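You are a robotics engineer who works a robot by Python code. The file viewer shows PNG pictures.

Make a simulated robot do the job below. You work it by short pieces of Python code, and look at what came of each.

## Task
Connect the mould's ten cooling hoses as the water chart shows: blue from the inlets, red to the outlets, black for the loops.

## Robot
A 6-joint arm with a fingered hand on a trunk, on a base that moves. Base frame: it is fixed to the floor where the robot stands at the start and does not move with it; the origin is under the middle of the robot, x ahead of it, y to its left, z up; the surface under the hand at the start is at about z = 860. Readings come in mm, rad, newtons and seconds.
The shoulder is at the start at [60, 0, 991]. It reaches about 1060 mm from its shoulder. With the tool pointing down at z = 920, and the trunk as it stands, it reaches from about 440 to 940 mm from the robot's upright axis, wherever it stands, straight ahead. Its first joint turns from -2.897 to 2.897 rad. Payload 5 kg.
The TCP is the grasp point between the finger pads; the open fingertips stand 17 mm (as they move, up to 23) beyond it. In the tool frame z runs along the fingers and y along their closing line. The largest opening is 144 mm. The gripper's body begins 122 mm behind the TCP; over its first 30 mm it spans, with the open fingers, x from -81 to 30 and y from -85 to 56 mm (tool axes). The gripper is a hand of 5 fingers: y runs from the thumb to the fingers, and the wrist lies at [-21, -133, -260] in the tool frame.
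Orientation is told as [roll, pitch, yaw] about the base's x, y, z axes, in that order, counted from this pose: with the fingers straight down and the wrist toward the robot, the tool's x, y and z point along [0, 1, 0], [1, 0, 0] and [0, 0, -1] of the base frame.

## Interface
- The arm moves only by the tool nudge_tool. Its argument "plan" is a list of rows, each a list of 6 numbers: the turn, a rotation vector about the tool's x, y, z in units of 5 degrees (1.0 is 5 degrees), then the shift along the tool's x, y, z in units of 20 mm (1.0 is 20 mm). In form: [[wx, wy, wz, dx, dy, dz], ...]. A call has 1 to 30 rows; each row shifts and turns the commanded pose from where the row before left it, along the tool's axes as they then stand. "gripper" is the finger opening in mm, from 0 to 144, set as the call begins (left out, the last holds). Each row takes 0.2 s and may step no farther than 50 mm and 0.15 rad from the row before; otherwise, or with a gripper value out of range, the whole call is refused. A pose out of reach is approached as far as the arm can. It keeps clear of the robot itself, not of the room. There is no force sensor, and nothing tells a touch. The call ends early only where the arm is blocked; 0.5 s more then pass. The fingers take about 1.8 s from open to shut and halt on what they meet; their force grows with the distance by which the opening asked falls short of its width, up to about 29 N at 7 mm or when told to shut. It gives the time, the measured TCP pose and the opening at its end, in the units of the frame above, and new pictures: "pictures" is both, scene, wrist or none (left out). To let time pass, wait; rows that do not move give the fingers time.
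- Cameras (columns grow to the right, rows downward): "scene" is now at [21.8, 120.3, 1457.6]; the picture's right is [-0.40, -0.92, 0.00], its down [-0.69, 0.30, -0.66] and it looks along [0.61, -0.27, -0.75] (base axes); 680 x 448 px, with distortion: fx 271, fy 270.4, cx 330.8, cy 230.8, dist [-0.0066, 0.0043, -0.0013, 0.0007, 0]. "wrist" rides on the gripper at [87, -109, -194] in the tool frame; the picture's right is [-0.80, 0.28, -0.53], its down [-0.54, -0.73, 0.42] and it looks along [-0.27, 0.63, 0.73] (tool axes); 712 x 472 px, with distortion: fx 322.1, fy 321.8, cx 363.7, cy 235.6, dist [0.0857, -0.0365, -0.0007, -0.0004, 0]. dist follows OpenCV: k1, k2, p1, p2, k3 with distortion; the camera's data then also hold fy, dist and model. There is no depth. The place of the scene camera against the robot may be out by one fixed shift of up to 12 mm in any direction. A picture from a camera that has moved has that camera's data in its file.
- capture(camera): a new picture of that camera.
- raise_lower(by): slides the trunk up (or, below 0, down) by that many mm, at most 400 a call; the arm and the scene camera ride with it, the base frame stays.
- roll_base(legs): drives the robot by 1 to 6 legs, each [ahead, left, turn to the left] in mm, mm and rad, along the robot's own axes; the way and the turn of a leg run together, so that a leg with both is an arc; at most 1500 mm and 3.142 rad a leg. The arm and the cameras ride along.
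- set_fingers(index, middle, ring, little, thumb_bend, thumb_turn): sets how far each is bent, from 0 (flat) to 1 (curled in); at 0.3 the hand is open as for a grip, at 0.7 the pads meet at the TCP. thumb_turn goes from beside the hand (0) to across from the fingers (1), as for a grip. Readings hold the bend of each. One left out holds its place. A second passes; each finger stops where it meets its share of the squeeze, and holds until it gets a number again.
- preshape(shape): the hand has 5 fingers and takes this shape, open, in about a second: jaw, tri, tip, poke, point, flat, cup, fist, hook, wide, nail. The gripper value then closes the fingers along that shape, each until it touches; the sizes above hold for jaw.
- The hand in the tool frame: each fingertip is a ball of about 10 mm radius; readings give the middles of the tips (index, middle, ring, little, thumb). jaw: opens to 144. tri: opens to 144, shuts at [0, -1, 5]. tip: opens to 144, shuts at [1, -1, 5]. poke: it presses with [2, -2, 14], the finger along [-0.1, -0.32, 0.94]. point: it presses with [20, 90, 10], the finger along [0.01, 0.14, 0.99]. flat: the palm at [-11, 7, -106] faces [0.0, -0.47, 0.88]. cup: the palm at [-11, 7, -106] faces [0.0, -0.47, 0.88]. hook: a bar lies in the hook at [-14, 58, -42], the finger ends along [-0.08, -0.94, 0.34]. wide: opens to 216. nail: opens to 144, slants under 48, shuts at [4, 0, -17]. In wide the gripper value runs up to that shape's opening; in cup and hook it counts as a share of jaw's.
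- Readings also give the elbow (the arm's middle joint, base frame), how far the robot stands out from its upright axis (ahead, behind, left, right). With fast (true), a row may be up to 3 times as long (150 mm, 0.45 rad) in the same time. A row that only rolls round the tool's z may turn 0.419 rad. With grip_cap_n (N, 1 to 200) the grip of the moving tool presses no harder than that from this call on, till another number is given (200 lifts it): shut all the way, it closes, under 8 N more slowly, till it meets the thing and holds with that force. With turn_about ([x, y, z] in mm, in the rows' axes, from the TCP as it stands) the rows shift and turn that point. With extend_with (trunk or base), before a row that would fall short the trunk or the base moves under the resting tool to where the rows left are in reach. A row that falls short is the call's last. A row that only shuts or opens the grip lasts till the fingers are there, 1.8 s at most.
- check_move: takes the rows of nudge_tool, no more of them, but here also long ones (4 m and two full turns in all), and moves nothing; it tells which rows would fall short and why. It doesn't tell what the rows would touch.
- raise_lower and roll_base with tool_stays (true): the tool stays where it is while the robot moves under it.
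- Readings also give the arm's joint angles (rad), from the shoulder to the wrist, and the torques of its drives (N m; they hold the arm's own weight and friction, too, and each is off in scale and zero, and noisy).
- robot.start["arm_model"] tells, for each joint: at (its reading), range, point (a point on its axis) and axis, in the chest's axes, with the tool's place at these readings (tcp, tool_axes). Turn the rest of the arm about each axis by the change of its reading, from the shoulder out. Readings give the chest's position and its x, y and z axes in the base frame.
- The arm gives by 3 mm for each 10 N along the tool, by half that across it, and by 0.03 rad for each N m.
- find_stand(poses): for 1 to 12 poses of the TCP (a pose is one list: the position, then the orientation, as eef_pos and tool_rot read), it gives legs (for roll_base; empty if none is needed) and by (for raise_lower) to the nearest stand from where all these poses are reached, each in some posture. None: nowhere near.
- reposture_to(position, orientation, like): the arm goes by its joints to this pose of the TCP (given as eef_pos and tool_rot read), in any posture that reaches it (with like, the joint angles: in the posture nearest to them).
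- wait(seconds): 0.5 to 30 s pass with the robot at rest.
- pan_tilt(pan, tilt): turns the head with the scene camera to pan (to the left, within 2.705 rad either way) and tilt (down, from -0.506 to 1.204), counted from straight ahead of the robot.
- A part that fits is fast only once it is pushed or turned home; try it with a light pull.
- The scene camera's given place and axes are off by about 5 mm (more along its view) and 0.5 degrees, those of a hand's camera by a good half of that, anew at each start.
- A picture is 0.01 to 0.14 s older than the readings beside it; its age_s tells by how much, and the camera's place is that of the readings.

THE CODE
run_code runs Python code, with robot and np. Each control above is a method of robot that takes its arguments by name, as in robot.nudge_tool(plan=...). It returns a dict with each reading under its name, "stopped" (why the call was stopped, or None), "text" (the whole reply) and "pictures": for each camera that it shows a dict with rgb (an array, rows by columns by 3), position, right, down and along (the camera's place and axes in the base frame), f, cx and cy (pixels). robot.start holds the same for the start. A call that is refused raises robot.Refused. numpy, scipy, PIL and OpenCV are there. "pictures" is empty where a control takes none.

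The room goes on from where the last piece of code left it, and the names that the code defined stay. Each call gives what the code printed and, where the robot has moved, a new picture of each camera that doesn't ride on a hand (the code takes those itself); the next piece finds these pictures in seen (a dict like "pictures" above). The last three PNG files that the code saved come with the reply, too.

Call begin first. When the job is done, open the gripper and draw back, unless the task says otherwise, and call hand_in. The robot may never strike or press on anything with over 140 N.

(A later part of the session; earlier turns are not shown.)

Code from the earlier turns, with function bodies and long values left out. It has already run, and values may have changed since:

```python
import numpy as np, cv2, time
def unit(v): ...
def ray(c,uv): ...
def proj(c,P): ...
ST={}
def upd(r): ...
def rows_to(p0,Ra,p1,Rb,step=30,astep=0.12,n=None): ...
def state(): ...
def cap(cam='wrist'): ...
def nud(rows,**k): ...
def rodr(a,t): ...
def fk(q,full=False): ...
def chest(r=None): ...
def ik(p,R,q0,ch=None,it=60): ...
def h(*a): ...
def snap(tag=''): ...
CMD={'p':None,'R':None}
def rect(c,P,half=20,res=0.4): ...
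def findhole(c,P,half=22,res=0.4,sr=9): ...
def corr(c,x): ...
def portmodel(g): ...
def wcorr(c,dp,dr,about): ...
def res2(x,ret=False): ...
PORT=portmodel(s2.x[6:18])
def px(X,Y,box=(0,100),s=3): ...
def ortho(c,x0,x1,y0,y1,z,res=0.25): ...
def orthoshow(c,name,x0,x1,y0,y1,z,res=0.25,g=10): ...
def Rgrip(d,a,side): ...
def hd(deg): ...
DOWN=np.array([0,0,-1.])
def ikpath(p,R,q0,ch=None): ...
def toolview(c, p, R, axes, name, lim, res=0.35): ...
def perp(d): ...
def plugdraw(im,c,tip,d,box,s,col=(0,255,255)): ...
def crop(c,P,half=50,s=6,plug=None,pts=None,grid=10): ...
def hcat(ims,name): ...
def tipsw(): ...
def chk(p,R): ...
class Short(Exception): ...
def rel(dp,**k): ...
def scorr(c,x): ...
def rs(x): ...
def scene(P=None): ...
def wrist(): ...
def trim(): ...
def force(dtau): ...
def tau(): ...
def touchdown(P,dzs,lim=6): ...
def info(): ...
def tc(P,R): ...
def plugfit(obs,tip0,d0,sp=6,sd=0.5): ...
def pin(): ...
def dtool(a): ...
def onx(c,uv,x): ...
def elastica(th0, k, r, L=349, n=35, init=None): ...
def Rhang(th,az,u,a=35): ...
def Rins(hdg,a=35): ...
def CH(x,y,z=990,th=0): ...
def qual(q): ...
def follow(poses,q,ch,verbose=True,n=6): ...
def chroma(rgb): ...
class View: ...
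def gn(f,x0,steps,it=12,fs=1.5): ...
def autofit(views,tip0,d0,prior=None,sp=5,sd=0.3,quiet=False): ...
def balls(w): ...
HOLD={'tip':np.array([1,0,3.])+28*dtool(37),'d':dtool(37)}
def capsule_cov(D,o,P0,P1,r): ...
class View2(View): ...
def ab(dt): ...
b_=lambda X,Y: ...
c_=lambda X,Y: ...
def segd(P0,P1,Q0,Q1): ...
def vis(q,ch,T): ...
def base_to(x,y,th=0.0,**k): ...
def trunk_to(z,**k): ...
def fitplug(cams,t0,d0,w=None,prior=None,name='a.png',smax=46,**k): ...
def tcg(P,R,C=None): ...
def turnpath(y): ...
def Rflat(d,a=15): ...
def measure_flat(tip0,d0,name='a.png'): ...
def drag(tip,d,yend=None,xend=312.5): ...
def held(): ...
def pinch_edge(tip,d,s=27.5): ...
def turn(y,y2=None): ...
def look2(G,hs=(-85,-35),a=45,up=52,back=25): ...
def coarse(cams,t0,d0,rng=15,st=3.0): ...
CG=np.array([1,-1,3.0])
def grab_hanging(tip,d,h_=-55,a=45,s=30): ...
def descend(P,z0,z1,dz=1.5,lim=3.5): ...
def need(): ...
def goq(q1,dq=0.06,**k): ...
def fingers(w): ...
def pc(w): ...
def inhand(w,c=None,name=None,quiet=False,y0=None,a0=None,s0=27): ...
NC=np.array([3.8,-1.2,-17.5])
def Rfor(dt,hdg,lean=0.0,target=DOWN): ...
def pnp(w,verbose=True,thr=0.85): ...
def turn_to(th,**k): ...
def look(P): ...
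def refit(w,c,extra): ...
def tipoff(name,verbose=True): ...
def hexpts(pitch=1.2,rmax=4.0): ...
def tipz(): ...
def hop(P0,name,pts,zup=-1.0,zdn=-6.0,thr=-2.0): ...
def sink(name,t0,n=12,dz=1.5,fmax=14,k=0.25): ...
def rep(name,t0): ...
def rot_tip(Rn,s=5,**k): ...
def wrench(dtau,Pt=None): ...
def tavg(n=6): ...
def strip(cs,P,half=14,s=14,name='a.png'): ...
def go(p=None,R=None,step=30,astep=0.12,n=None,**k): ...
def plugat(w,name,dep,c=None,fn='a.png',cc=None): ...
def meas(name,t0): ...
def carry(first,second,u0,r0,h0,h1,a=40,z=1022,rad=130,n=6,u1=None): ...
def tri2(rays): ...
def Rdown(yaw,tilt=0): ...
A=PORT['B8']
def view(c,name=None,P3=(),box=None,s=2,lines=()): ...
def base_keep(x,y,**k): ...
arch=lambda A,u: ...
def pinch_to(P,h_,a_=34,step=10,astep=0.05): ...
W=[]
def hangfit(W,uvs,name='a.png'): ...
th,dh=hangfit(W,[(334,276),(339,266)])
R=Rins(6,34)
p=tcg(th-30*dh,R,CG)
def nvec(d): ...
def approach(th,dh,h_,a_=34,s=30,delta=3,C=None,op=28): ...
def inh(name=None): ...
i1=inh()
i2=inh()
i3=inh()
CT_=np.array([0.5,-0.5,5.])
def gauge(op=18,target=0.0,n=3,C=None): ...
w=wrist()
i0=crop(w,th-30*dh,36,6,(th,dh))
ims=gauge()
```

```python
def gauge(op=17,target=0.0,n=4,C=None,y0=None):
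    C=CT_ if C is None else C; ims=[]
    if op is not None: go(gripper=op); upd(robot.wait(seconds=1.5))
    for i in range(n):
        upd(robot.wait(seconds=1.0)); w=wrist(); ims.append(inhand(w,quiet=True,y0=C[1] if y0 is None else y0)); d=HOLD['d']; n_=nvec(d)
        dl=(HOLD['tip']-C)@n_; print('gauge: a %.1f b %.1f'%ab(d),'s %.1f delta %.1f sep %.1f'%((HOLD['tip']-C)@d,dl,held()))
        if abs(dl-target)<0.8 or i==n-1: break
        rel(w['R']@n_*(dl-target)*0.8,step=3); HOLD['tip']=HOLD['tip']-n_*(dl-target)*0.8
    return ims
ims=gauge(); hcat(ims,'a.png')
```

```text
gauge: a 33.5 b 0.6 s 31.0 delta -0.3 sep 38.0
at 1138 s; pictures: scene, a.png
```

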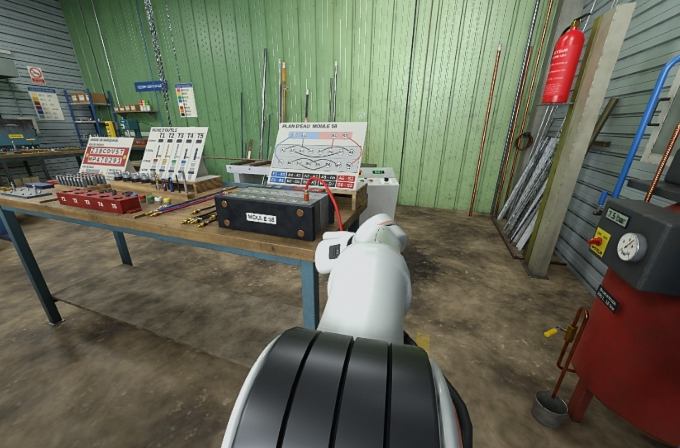

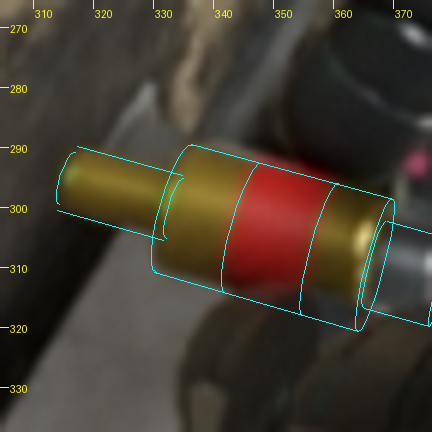

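```python
ims=[]
for cap_ in (5,12,200):
    go(gripper=0,grip_cap_n=cap_); upd(robot.wait(seconds=1.5)); ims.append(inh())
upd(robot.wait(seconds=20)); ims.append(inh()); hcat(ims,'a.png')
```

```text
a 33.2 b -0.7 s 31.7 delta 0.9 sep 32.1 tips [  0.8  13.8   6.4  -1.3 -18.3   3.6]
a 34.0 b 0.1 s 31.5 delta 0.5 sep 29.9 tips [  0.8  13.8   6.4   0.5 -16.1   3.9]
a 35.1 b 1.2 s 31.5 delta 0.4 sep 29.9 tips [  0.8  13.8   6.4  -0.3 -16.1   4.4]
a 35.4 b 1.3 s 31.5 delta 0.4 sep 29.9 tips [  0.8  13.8   6.4  -0.3 -16.1   4.4]
at 1165 s; pictures: scene, a.png
```

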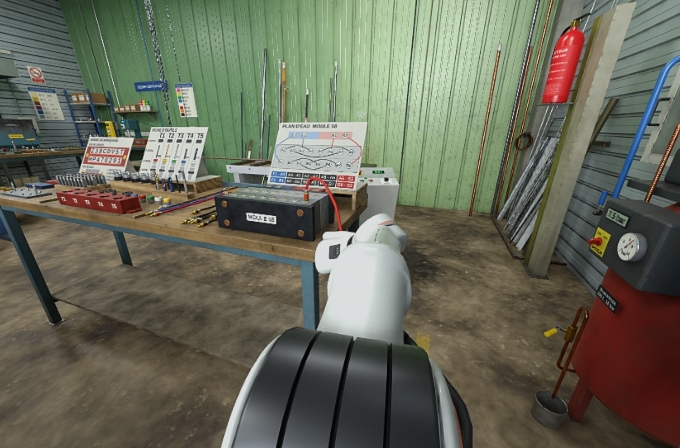

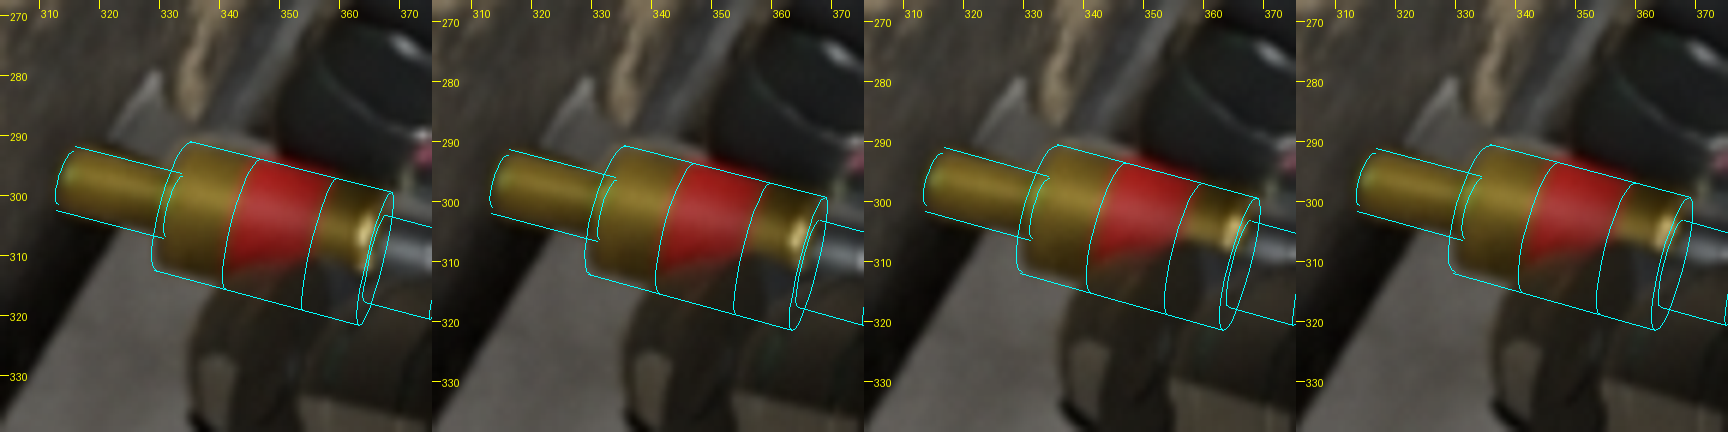

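```python
def pinch_to(P,h_,step=12,astep=0.06,chk=True):
    R=Rfor(HOLD['d0'],h_); go(tcg(P,R,CT_),R,step=step,astep=astep); need()
    if chk: return inh()
HOLD['d0']=dtool(34)
ims=[]
pinch_to([340,-700,860],4,chk=False); ims.append(pinch_to([340,-680,1030],0))
ims.append(pinch_to([305,-590,1030],0))
trunk_to(720,tool_stays=True); base_keep(-230,-740,tool_stays=True); need(); ims.append(inh())
ims.append(pinch_to([305,-500,1030],-10))
hcat(ims,'a.png'); _=view(wrist(),'b.png',s=1.2)
```

```text
a 35.4 b 1.3 s 31.6 delta -0.9 sep 29.8 tips [  1.2  15.    7.4   1.1 -14.8   3.7]
a 34.5 b 3.5 s 32.4 delta 0.3 sep 29.8 tips [  0.3  14.7   5.7   2.3 -15.1   4.1]
Traceback (most recent call last):
  File "code141", line 9, in <module>
    trunk_to(720,tool_stays=True); base_keep(-230,-740,tool_stays=True); need(); ims.append(inh())
                                                                         ~~~~^^
  File "code77", line 2, in need
    if held()<24: raise Short('lost grip')
                  ^^^^^^^^^^^^^^^^^^^^^^^^
Short: lost grip
at 1180 s; pictures: scene
```

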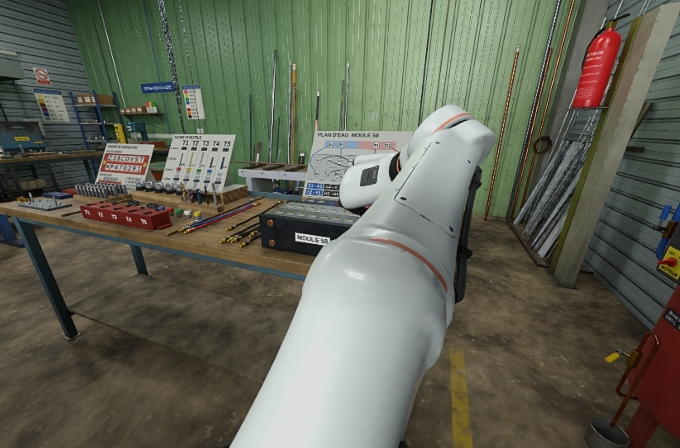

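```python
print(ST['r']['fingertips'],ST['r']['grip_width'],ST['p'])
w=wrist(); _=view(w,'a.png',s=1.6); hcat(ims,'b.png')
```

```text
[[1.3, 5.5, 4.9], [-12.3, -3.0, -84.6], [-35.3, -5.6, -93.0], [-53.1, -8.1, -100.0], [-1.4, -6.8, 4.0]] 0.0 [ 298.5 -592.6 1032.7]
at 1183 s; pictures: a.png, b.png
```

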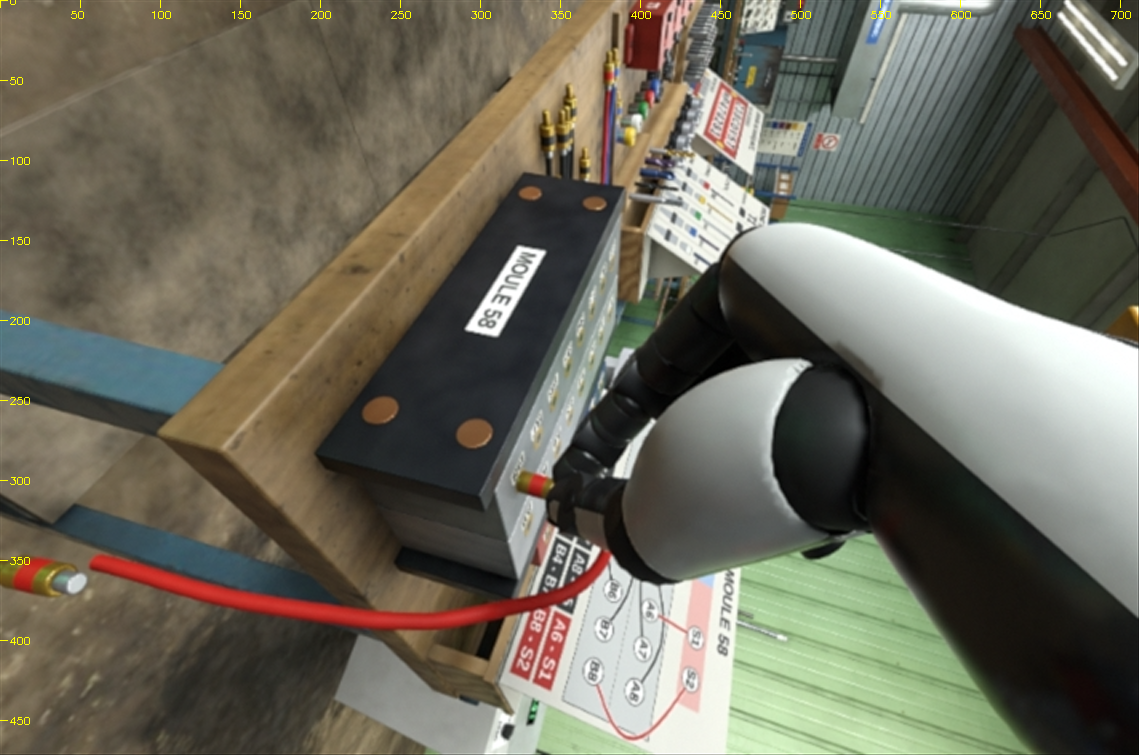

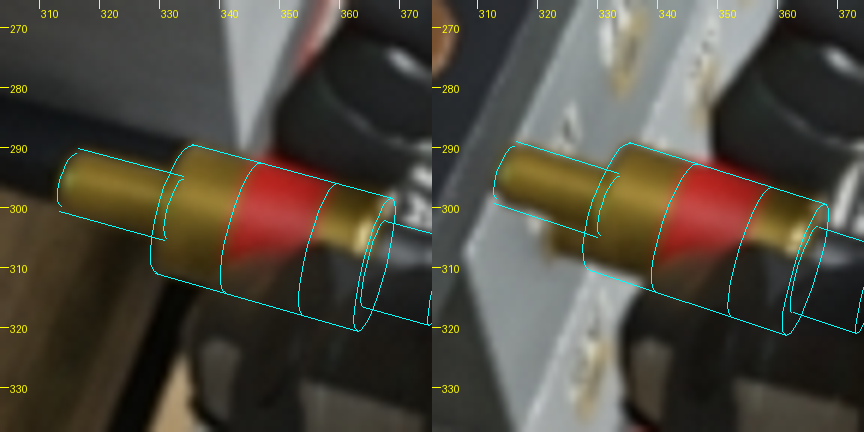

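```python
def brass(c):
    h=cv2.cvtColor(cv2.GaussianBlur(c['rgb'],(0,0),0.8),cv2.COLOR_RGB2HSV).astype(float)
    return np.clip(1-np.abs(h[...,0]-23.5)/6,0,1)*np.clip((h[...,1]-140)/50,0,1)*np.clip((h[...,2]-35)/30,0,1)
def findhang(W,box,st=3.0):
    """search a box (x0,x1,y0,y1,z0,z1 of the tip) for an upright brass plug"""
    X,Y,Z=np.meshgrid(*[np.arange(box[2*i],box[2*i+1]+.1,st) for i in range(3)],indexing='ij'); P=np.c_[X.ravel(),Y.ravel(),Z.ravel()]; S=[]
    for w in W:
        B=brass(w).astype(np.float32); sc=0
        for s_,k in ((4,1),(10,1),(16,1),(20,1),(36,1),(28,-1.5),(-6,-1),(46,-1)):
            uv=proj(w,P+[0,0,s_]); u=np.clip(uv[:,0].round().astype(int),0,B.shape[1]-1); v=np.clip(uv[:,1].round().astype(int),0,B.shape[0]-1); sc=sc+k*B[v,u]
        S.append(sc)
    S=np.array(S); tot=S.sum(0)+S.min(0); i=tot.argmax(); m=tot>tot[i]-0.5; m&=np.linalg.norm(P-P[i],axis=1)<25
    return P[m].mean(0),S[:,i]
go(gripper=36); rel([-45,-10,70],step=15); go([300,-720,1130],Rins(-10,40),step=25)
base_keep(-255,-930,tool_stays=True); trunk_to(680,tool_stays=True)
go([280,-730,930],Rins(0,40),step=25)
W=[]
go([270,-700,830],Rins(-15,40),step=25); W.append(wrist())
go([320,-760,825],Rins(10,40),step=20); W.append(wrist())
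t0_,sc=findhang(W,(290,470,-715,-630,752,772)); print(t0_,sc)
th,dh=fitplug(W,coarse(W,t0_,DOWN,rng=4,st=2),DOWN,prior=lambda t,d:d[:2]/0.05)
```

```text
[ 350. -694.  761.] [3.065 2.625]
fit tip [ 353.421 -692.572  759.864] d [-0.04  -0.135 -0.99 ] rms 0.64 sd [0.234 0.122 0.135 0.009 0.014]
at 1203 s; pictures: scene, a.png
```

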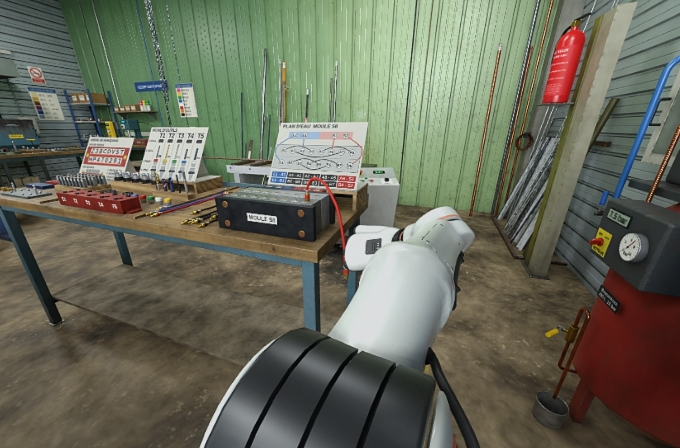

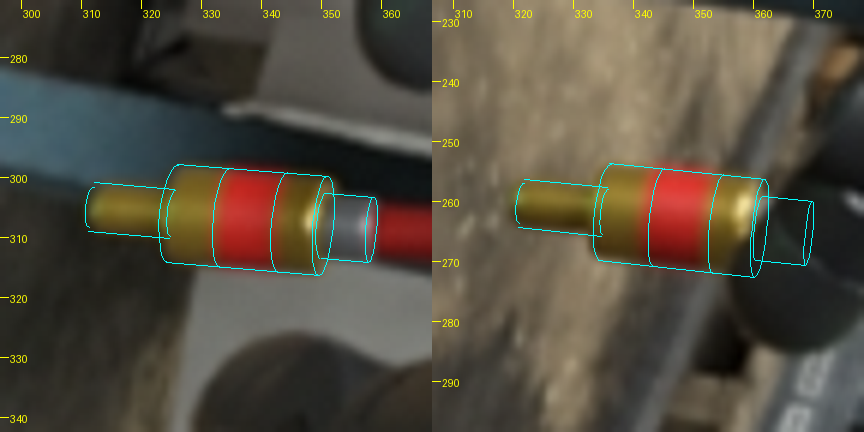

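```python
w,i0=approach(th,dh,6,delta=-1.0,op=24)
ims=gauge(17)
go(gripper=0,grip_cap_n=5); upd(robot.wait(seconds=1.0)); go(gripper=0,grip_cap_n=200); upd(robot.wait(seconds=1.0)); ims=[inh()]
for k in range(3):
    rel([0,0,10]); rel([0,0,-10]); rel([-10,0,0]); rel([10,0,0]); print('arm',ST['r']['time_s'],end=' '); ims.append(inh()); need()
trunk_to(700,tool_stays=True); print('trunk',ST['r']['time_s'],end=' '); ims.append(inh()); need()
trunk_to(680,tool_stays=True); print('trunk',ST['r']['time_s'],end=' '); ims.append(inh()); need()
base_keep(-255,-900,tool_stays=True); print('base',ST['r']['time_s'],end=' '); ims.append(inh()); need()
base_keep(-255,-1000,tool_stays=True); print('base',ST['r']['time_s'],end=' '); ims.append(inh())
hcat(ims[:4],'a.png'); hcat(ims[4:],'b.png')
```

```text
trim [ 0.488 -1.856  0.759] [-0.002 -0.001 -0.005]
before: delta -0.8 y -0.5 tips [  0.   21.1   5.7  -0.2 -22.8   4.1]
gauge: a 36.3 b 2.5 s 30.9 delta 2.4 sep 34.7
gauge: a 37.6 b 1.3 s 30.7 delta 1.8 sep 34.3
gauge: a 38.1 b 1.5 s 30.7 delta 1.7 sep 34.3
gauge: a 38.1 b 1.4 s 30.7 delta 1.8 sep 34.3
a 28.1 b -10.0 s 30.1 delta -17.0 sep 15.1 tips [ 0.8  8.   5.7 -0.3 -7.1  4. ]
arm 1223.9 a -46.5 b -24.6 s 57.6 delta 4.3 sep 13.1 tips [ 0.8  8.   5.7 -1.2 -5.1  4.3]
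Traceback (most recent call last):
  File "code144", line 6, in <module>
    rel([0,0,10]); rel([0,0,-10]); rel([-10,0,0]); rel([10,0,0]); print('arm',ST['r']['time_s'],end=' '); ims.append(inh()); need()
                                                                                                                             ~~~~^^
  File "code77", line 2, in need
    if held()<24: raise Short('lost grip')
                  ^^^^^^^^^^^^^^^^^^^^^^^^
Short: lost grip
at 1224 s; pictures: scene
```

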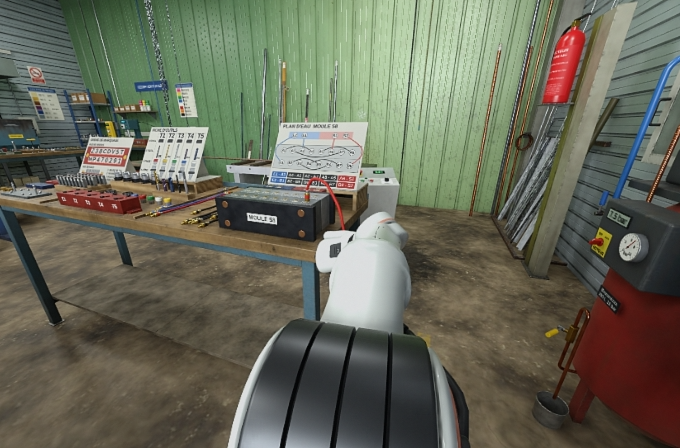

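```python
go(gripper=36); rel([-60,-15,20],step=10); upd(robot.preshape(shape='nail')); go(gripper=34); upd(robot.wait(seconds=3))
W=[]
go([280,-700,830],Rins(-15,35),step=25); W.append(wrist())
go([320,-760,825],Rins(10,35),step=20); W.append(wrist())
t0_,sc=findhang(W,(290,470,-715,-630,752,772)); print(t0_,sc)
th,dh=fitplug(W,coarse(W,t0_,DOWN,rng=4,st=2),DOWN,prior=lambda t,d:d[:2]/0.05)
w,i0=approach(th,dh,8,a_=28,s=31,delta=0,C=NC,op=26); i0.save('b.png'); print(ST['r']['joint angles'])
```

```text
[ 357. -693.  759.] [2.82  2.865]
fit tip [ 354.368 -694.382  760.073] d [-0.064 -0.15  -0.987] rms 0.57 sd [0.207 0.12  0.111 0.008 0.013]
trim [-0.655 -0.499 -1.337] [-0.002  0.003  0.005]
before: delta -0.2 y -0.7 tips [  3.3  24.1 -16.    3.3 -24.4 -17.8]
[1.094, -0.073, 0.0, 1.929, 0.862, 0.791, -2.883]
at 1242 s; pictures: scene, a.png, b.png
```

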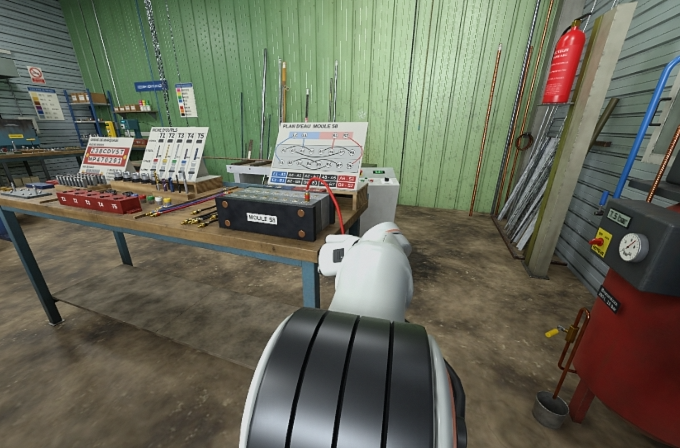

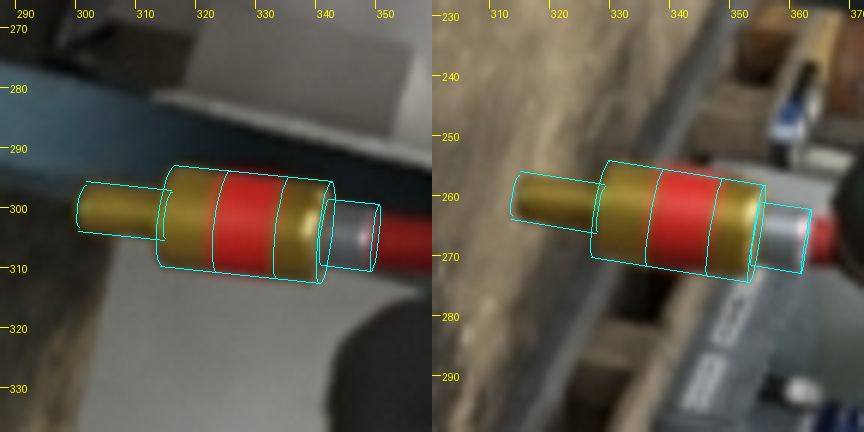

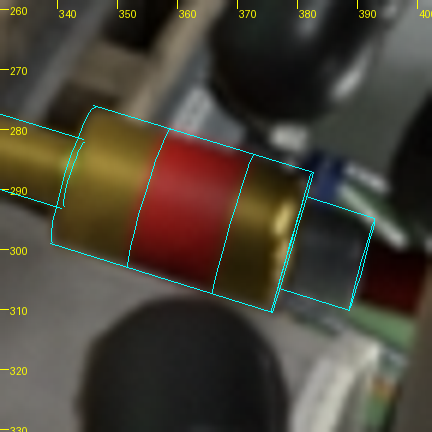

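```python
go(gripper=0,grip_cap_n=5); upd(robot.wait(seconds=1.0)); ims=[inh()]
try:
    need(); go(grip_cap_n=200); upd(robot.wait(seconds=1.0)); ims.append(inh()); need()
    for k in range(2):
        rel([0,0,10]); rel([0,0,-10]); rel([-10,0,0]); rel([10,0,0]); print('arm',ST['r']['time_s'],end=' '); ims.append(inh()); need()
    trunk_to(700,tool_stays=True); print('trunk',ST['r']['time_s'],end=' '); ims.append(inh()); need()
    trunk_to(680,tool_stays=True); print('trunk',ST['r']['time_s'],end=' '); ims.append(inh()); need()
    base_keep(-255,-1000,tool_stays=True); print('base',ST['r']['time_s'],end=' '); ims.append(inh()); need()
    base_keep(-255,-930,tool_stays=True); print('base',ST['r']['time_s'],end=' '); ims.append(inh())
except Short as e: print(e)
hcat(ims[:4],'a.png')
if len(ims)>4: hcat(ims[4:],'b.png')
```

```text
a 28.1 b -0.7 s 33.7 delta 2.4 sep 32.2 tips [  4.4  14.  -15.6   3.3 -18.2 -17.8]
a 28.3 b -2.3 s 33.7 delta 2.6 sep 31.0 tips [  3.9  13.8 -14.7   3.6 -17.2 -18. ]
arm 1249.0 a 27.8 b -2.8 s 33.9 delta 2.3 sep 31.5 tips [  4.9  14.3 -14.7   3.6 -17.2 -18. ]
arm 1251.5 a 27.8 b -2.7 s 33.9 delta 2.3 sep 31.5 tips [  4.9  14.3 -14.7   3.6 -17.2 -18. ]
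trunk 1252.3 a 27.8 b -2.7 s 33.9 delta 2.3 sep 31.5 tips [  4.9  14.3 -14.7   3.6 -17.2 -18. ]
trunk 1253.2 a 27.8 b -2.7 s 33.9 delta 2.3 sep 31.5 tips [  4.9  14.3 -14.7   3.6 -17.2 -18. ]
STOPPED: stopped in leg 1: the robot was blocked (the scanner: something stands in the base's way); the commanded pose is now the measured one
base 1256.6 a 28.3 b -2.9 s 33.9 delta 1.9 sep 31.5 tips [  4.9  14.3 -14.7   3.6 -17.2 -18. ]
base 1258.1 a 27.2 b -2.9 s 34.3 delta 2.6 sep 30.5 tips [  5.   13.3 -14.6   3.6 -17.2 -18. ]
at 1258 s; pictures: scene, a.png, b.png
```

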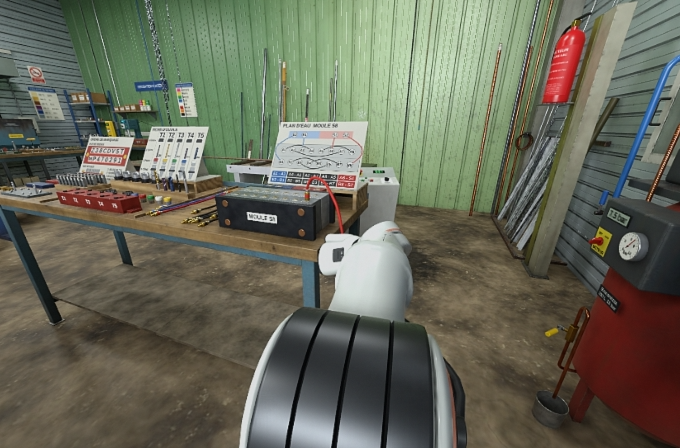

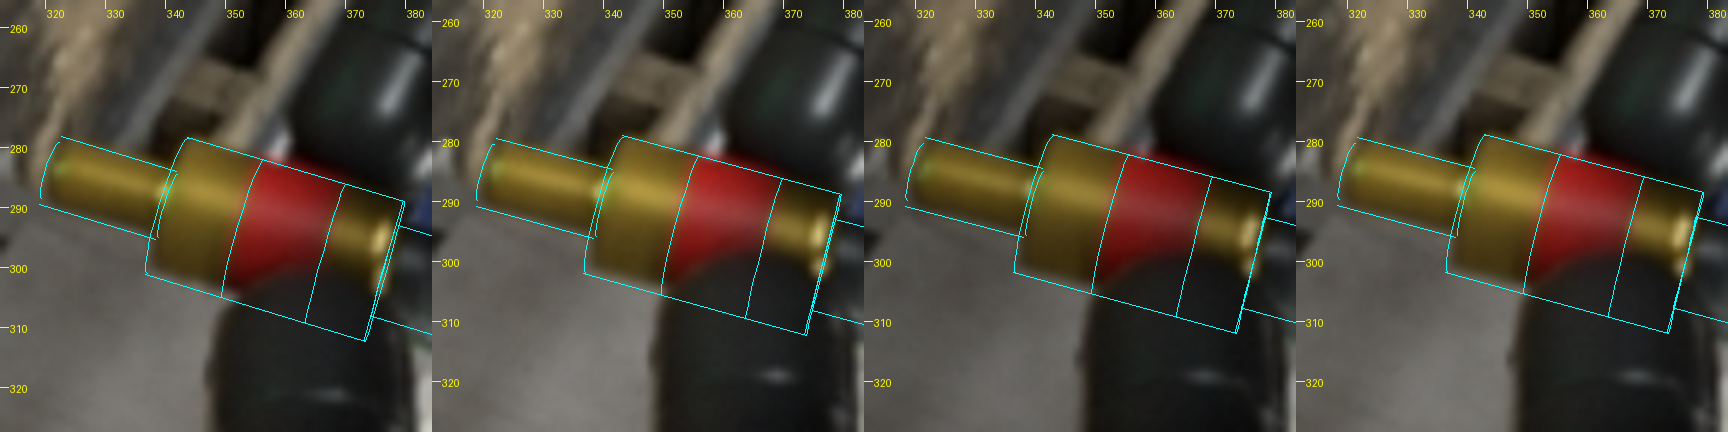

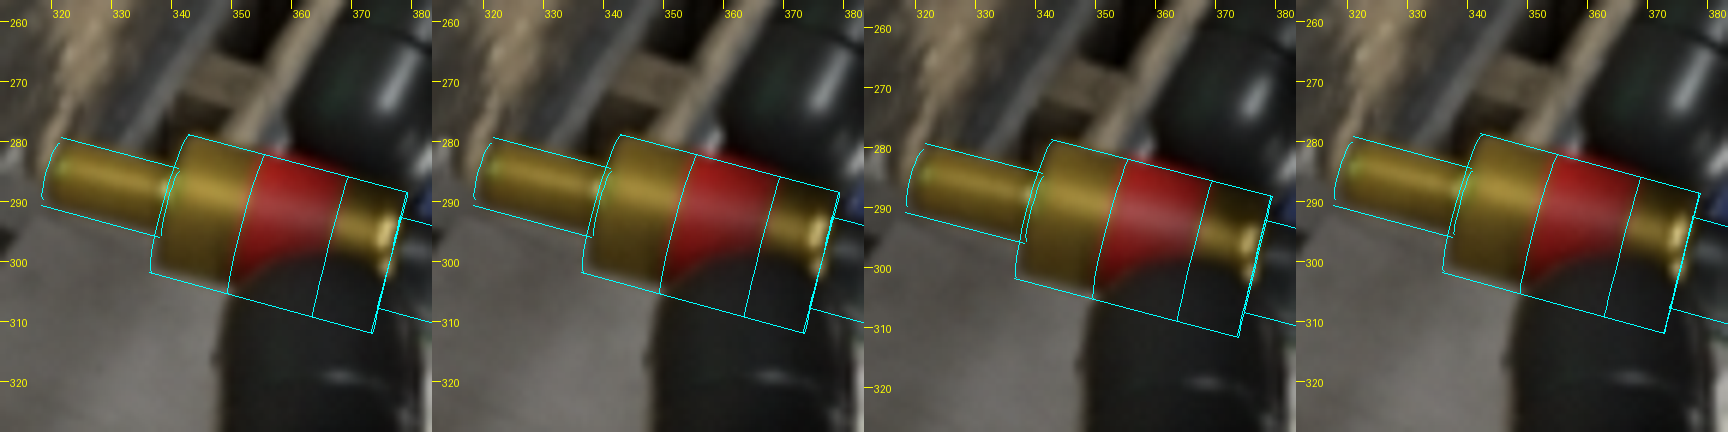

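```python
print(ST['r']['chest position'])
def pinch_to(P,h_,step=12,astep=0.06,chk=True):
    R=Rfor(HOLD['d0'],h_); go(tcg(P,R,NC),R,step=step,astep=astep); need()
    if chk: print(P,end=' '); return inh()
HOLD['d0']=dtool(28); ims=[]
try:
    pinch_to([330,-705,860],6,chk=False); ims.append(pinch_to([340,-680,1030],0))
    ims.append(pinch_to([305,-590,1030],0))
    trunk_to(720,tool_stays=True); need(); ims.append(inh()); base_keep(-230,-740,tool_stays=True); need(); ims.append(inh())
    ims.append(pinch_to([305,-500,1030],-10))
    ims.append(pinch_to([340,-440,1030],-25))
    ims.append(pinch_to([400,-410,1030],-40))
except Short as e: print(e)
hcat(ims[-4:],'a.png'); _=view(wrist(),'b.png',s=1.2)
```

```text
[-255.4, -929.0, 681.3]
[340, -680, 1030] a 29.7 b -2.0 s 33.7 delta 2.5 sep 30.5 tips [  5.   13.3 -14.6   3.6 -17.2 -18. ]
[305, -590, 1030] a 21.4 b -6.7 s 35.1 delta 2.5 sep 29.6 tips [  4.3  12.9 -14.7   4.5 -16.7 -16.5]
a 15.5 b -12.0 s 34.3 delta 3.9 sep 29.8 tips [  6.3  12.2 -16.5   1.8 -17.6 -17.9]
a 17.7 b -5.7 s 34.8 delta 5.6 sep 30.6 tips [  5.   13.6 -16.3   3.7 -17.  -17.7]
[305, -500, 1030] a 23.7 b -0.3 s 35.0 delta 5.2 sep 29.3 tips [  6.   13.1 -15.8   4.3 -16.2 -18.5]
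[340, -440, 1030] a 24.8 b -1.5 s 34.9 delta 4.2 sep 27.3 tips [  7.4  11.1 -16.1   4.3 -16.2 -18.5]
[400, -410, 1030] a 17.7 b 2.7 s 35.3 delta 6.5 sep 30.6 tips [  7.3  13.7 -16.1   4.7 -16.9 -18. ]
at 1279 s; pictures: scene, a.png, b.png
```

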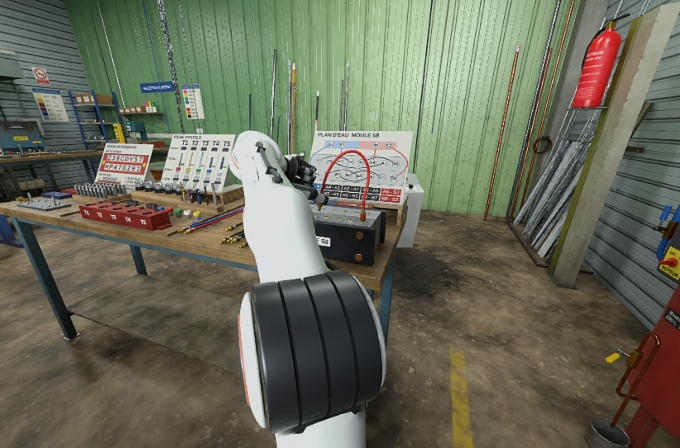

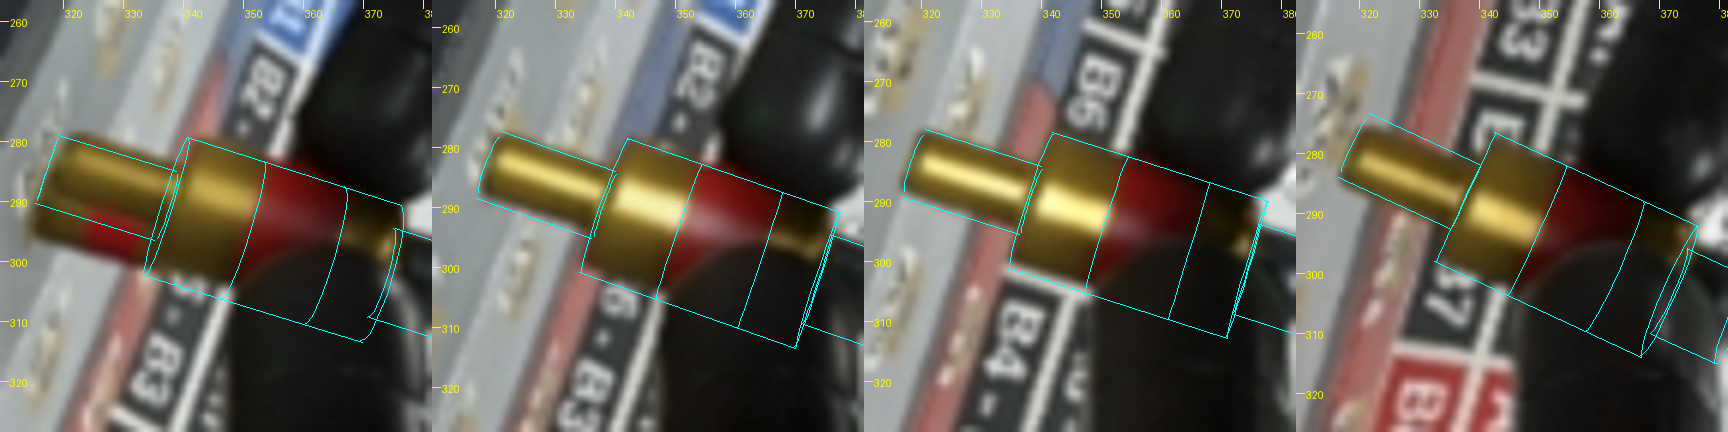

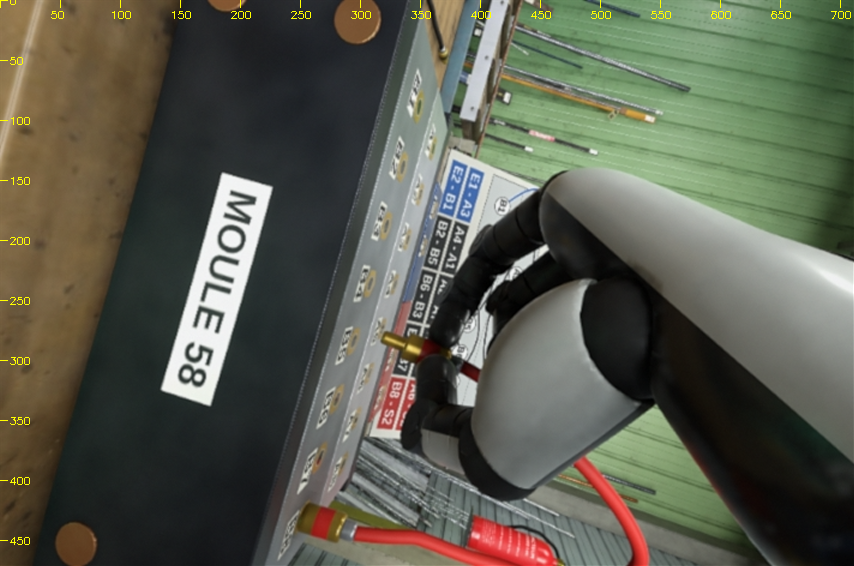

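```python
ims=[]
try:
    turn_to(1.9,tool_stays=True); need(); ims.append(inh())
    base_keep(-70,-700,tool_stays=True); need(); ims.append(inh())
    ims.append(pinch_to([480,-415,1035],-55))
    ims.append(pinch_to([550,-455,1040],-68))
    ims.append(pinch_to([585,-500,1045],-72))
except Short as e: print(e)
hcat(ims[-4:],'a.png'); w=wrist(); c=scene([520,-500,1050]); hcat([view(w,s=1.1),view(c,box=(260,160,400,290),s=4)],'b.png'); print(ST['r']['joint angles'])
```

```text
a 17.7 b 2.7 s 35.3 delta 6.5 sep 30.6 tips [  7.3  13.7 -16.1   4.7 -16.9 -18. ]
a 17.1 b 2.7 s 35.5 delta 6.1 sep 29.5 tips [  6.9  12.6 -15.4   4.7 -16.9 -18. ]
[480, -415, 1035] a 18.1 b 3.9 s 35.6 delta 5.5 sep 29.5 tips [  6.9  12.6 -15.4   4.7 -16.9 -18. ]
[550, -455, 1040] a 26.5 b 8.7 s 36.8 delta 6.4 sep 29.5 tips [  6.9  12.6 -15.4   4.7 -16.9 -18. ]
[585, -500, 1045] a 25.1 b 7.3 s 36.6 delta 6.1 sep 29.1 tips [  6.9  12.6 -15.4   5.8 -16.5 -17.8]
[1.349, 0.447, 0.0, 0.812, -1.478, 1.517, -0.621]
at 1297 s; pictures: scene, a.png, b.png
```

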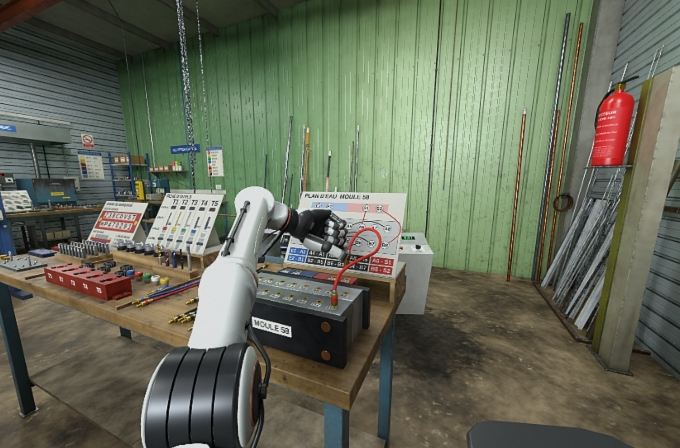

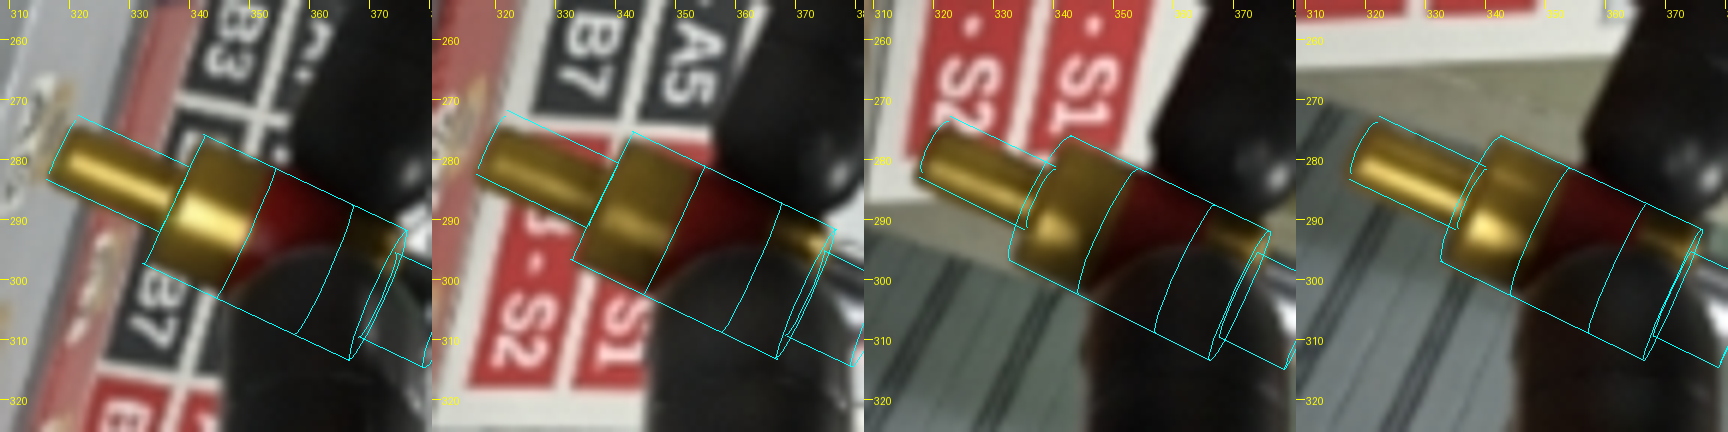

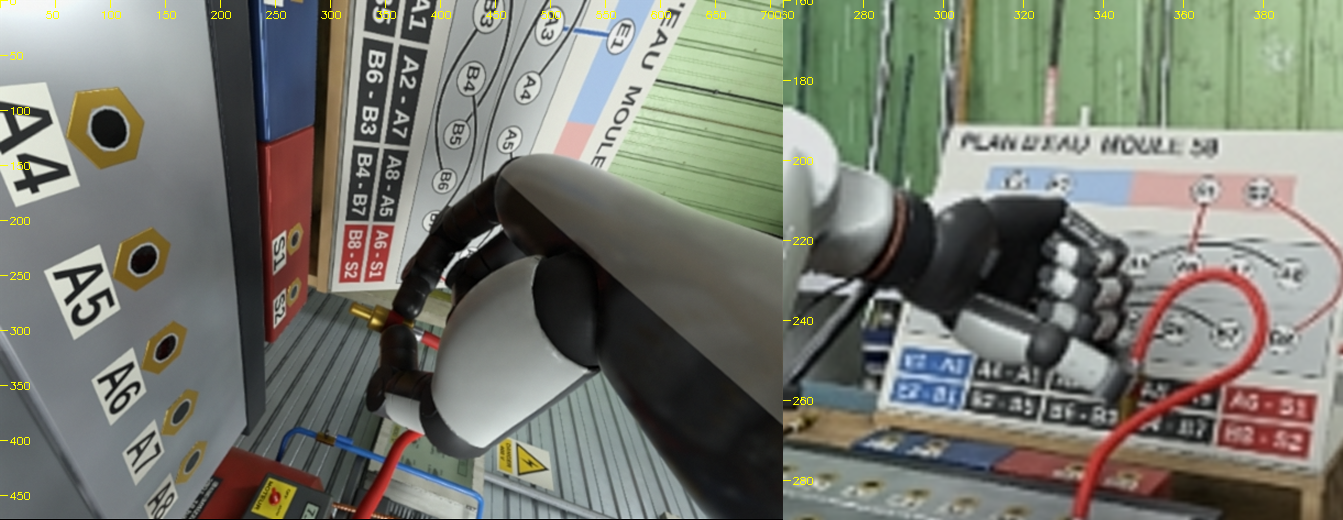

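```python
w=wrist(); cc=pnp(w)
t=cc['p']+cc['R']@HOLD['tip']; print(t-PORT['S2'])
rel(PORT['S2']+[0,0,22]-t,step=8)
w=wrist(); cc=pnp(w); _=inh(); c=scene(PORT['S2'])
t=cc['p']+cc['R']@HOLD['tip']; d=cc['R']@HOLD['d']; print(t-PORT['S2'],d,'cam z',w['position'])
def scavg(n=4):
    cs=[scene() for i in range(n)]; c=cs[-1]; c['rgb']=np.mean([k['rgb'].astype(float) for k in cs],0).round().astype(np.uint8); return c
c=scavg()
hcat([crop(cc,t,50,6,(t,d)),view(c,None,[t,t-14*d,PORT['S2'],PORT['S1']],box=np.r_[proj(c,t)-[25,28],proj(c,t)+[25,22]].round(),s=12)],'a.png')
```

```text
pnp 7 A4 A5 A6 A7 A8 S1 S2 shift [ 1.323 -1.093  0.163] rot [ 0.174 -1.968  1.329] rms 0.09
[ 2.409  0.841 38.902]
pnp 7 A4 A5 A6 A7 A8 S1 S2 shift [ 0.979 -1.348 -0.714] rot [ 0.128 -2.064  0.739] rms 0.08
a 25.5 b 7.5 s 36.6 delta 6.1 sep 29.1 tips [  6.9  12.6 -15.4   5.8 -16.5 -17.8]
[-0.348 -0.262 20.788] [ 0.111  0.079 -0.991] cam z [ 419.422 -349.113 1037.757]
Traceback (most recent call last):
  File "code149", line 10, in <module>
    hcat([crop(cc,t,50,6,(t,d)),view(c,None,[t,t-14*d,PORT['S2'],PORT['S1']],box=np.r_[proj(c,t)-[25,28],proj(c,t)+[25,22]].round(),s=12)],'a.png')
                                ~~~~^^^^^^^^^^^^^^^^^^^^^^^^^^^^^^^^^^^^^^^^^^^^^^^^^^^^^^^^^^^^^^^^^^^^^^^^^^^^^^^^^^^^^^^^^^^^^^^^^^^^^
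  File "code120", line 3, in view
    H,Wd=c['rgb'].shape[:2]; x0,y0,x1,y1=box or (0,0,Wd,H)
                                         ^^^^^^^^^^^^^^^^^
ValueError: The truth value of an array with more than one element is ambiguous. Use a.any() or a.all()
at 1299 s; pictures: scene
```

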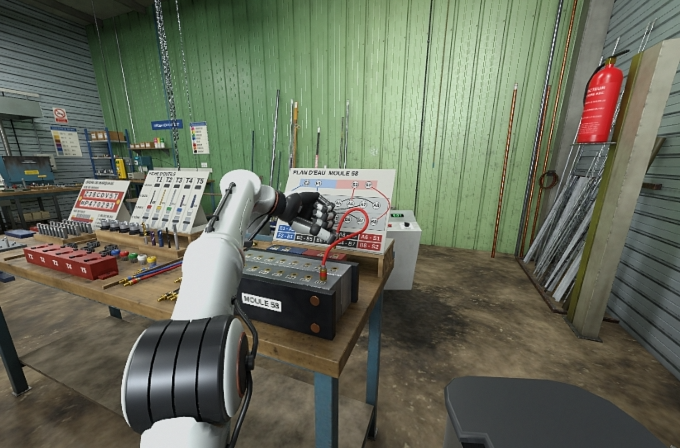

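```python
def zoom(c,P,half=25,s=12,P3=(),lines=(),name=None):
    u,v=proj(c,np.array(P,float)).round(); return view(c,name,P3,box=(u-half,v-half,u+half,v+half),s=s,lines=lines)
hcat([crop(cc,t,50,6,(t,d)),zoom(c,t,25,12,[t,t-14*d,PORT['S2'],PORT['S1']])],'a.png')
```

```text
at 1299 s; pictures: a.png
```

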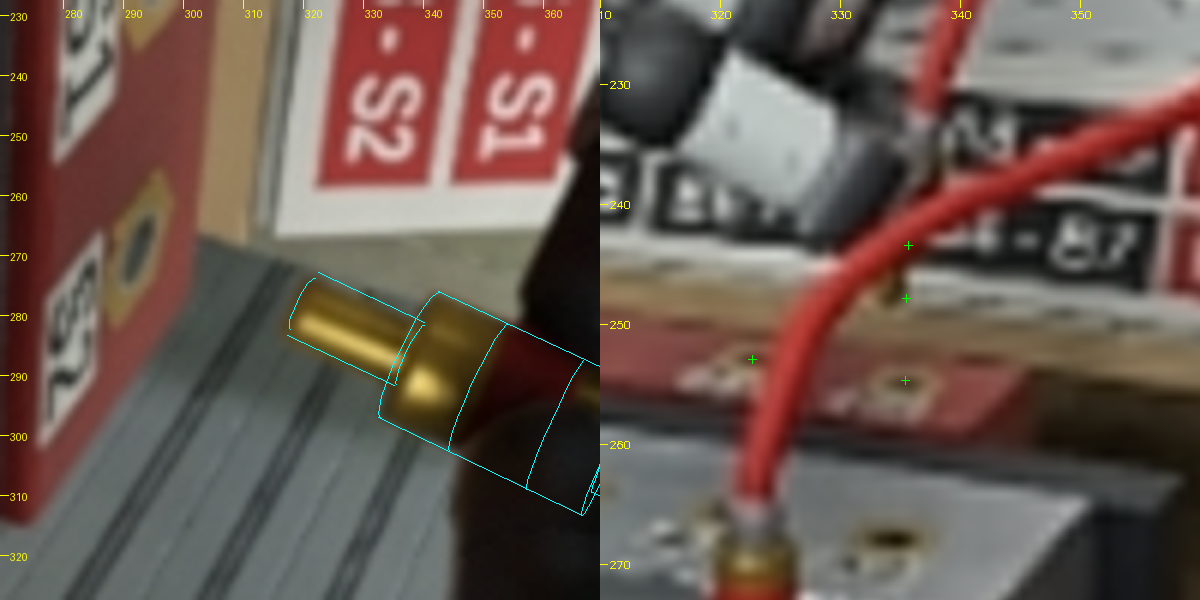

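```python
def refit2(cc,extra,d0=None):
    """in-hand fit from the wrist picture plus sideways readings (cam, s, column) from the head camera"""
    t0=cc['p']+cc['R']@HOLD['tip']; d0=cc['R']@HOLD['d']
    def prior(t,d): return np.array([(proj(k,t-s*d)[0]-u)/0.03 for k,s,u in extra])
    for i in range(2):
        V=[View2(cc,t0,d0,smax=42,sig=1.4,pad=4).setup(fingers(cc))]
        t0,d0=autofit(V,t0,d0,prior,quiet=True)
    tt=cc['R'].T@(t0-cc['p']); dt=cc['R'].T@d0; HOLD['tip'],HOLD['d']=tt,dt; s_=(tt-NC)@dt
    print('in hand: tip',tt,'a %.1f b %.1f'%ab(dt),'s %.1f'%s_,'off',tt-s_*dt-NC,'world d',d0); return t0,d0
t,d=refit2(cc,[(c,2,334.2),(c,48,337.3)]); print(t-PORT['S2'])
hcat([crop(cc,t,50,6,(t,d)),crop(c,t-15*d,25,12,(t,d))],'a.png')
```

```text
in hand: tip [35.738  1.492  0.184] a 17.0 b 1.8 s 35.8 off [-2.259  1.561  7.2  ] world d [-0.029  0.187 -0.982]
[-3.564  2.768 20.771]
at 1299 s; pictures: a.png
```

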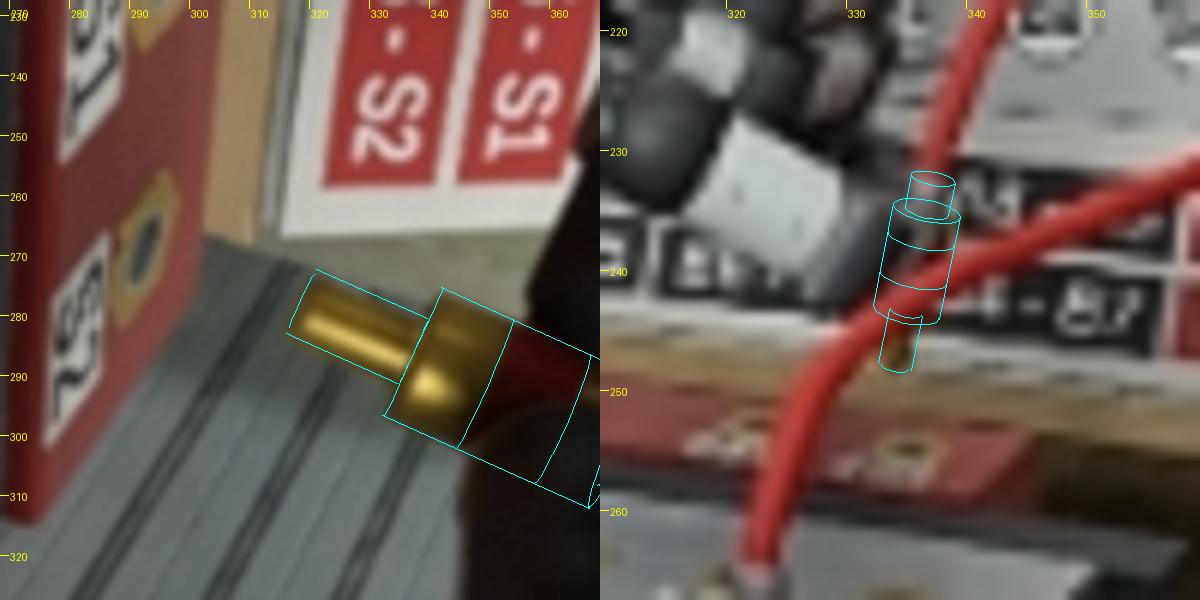

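```python
def tipnow(name,verbose=True):
    w=wrist(); cc=pnp(w,False); ok=cc is not None; cc=cc or w
    t=cc['p']+cc['R']@HOLD['tip']; d=cc['R']@HOLD['d']
    if verbose: print('tip-port',t-PORT[name],'d',d,'pnp' if ok else 'raw','raw',w['p']+w['R']@HOLD['tip']-PORT[name],'sep %.1f'%held())
    return cc,t,d
rot_tip(Rfor(dtool(26),-72),s=0)
for z in (10,4):
    cc,t,d=tipnow('S2'); rel(PORT['S2']+[0,0,z]-t,step=4)
cc,t,d=tipnow('S2'); rel((PORT['S2']-t)*[1,1,0]); t0=tau(); ims=[crop(cc,t,30,7,(t,d))]
for i in range(8):
    rel([0,0,-1.5]); F=force(tau()-t0); print('F',F,end=' '); cc,t,d=tipnow('S2')
    if F[2]>3.5: break
c=scene(); ims+=[crop(cc,t,30,7,(t,d)),crop(c,t-15*d,17.5,12,(t,d))]; hcat(ims,'a.png'); print(cc['position'])
```

```text
tip-port [-3.948  2.7   20.654] d [-0.02   0.166 -0.986] pnp raw [-5.368  3.787 21.286] sep 29.1
tip-port [ 0.588 -0.932 10.72 ] d [-0.019  0.16  -0.987] pnp raw [-0.329  0.647 10.314] sep 29.1
tip-port [0.461 0.172 3.824] d [-0.019  0.16  -0.987] pnp raw [-0.411  1.733  3.56 ] sep 29.1
F [ 2.1    0.463 -0.217] tip-port [1.349 0.254 2.293] d [-0.019  0.161 -0.987] pnp raw [-0.01   1.444  2.489] sep 29.1
F [ 2.21   0.592 -0.511] tip-port [0.882 0.047 1.067] d [-0.019  0.162 -0.987] pnp raw [-0.405  0.985  0.553] sep 29.1
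F [ 1.648 -0.654  0.636] tip-port [ 0.69   0.087 -0.333] d [-0.02   0.162 -0.987] pnp raw [-0.812  1.901  0.12 ] sep 29.1
F [2.48  0.206 4.159] tip-port [ 0.667  0.567 -1.095] d [-0.021  0.161 -0.987] pnp raw [-1.079  0.906 -1.18 ] sep 29.1
[ 424.274 -351.501 1009.537]
at 1304 s; pictures: scene, a.png
```

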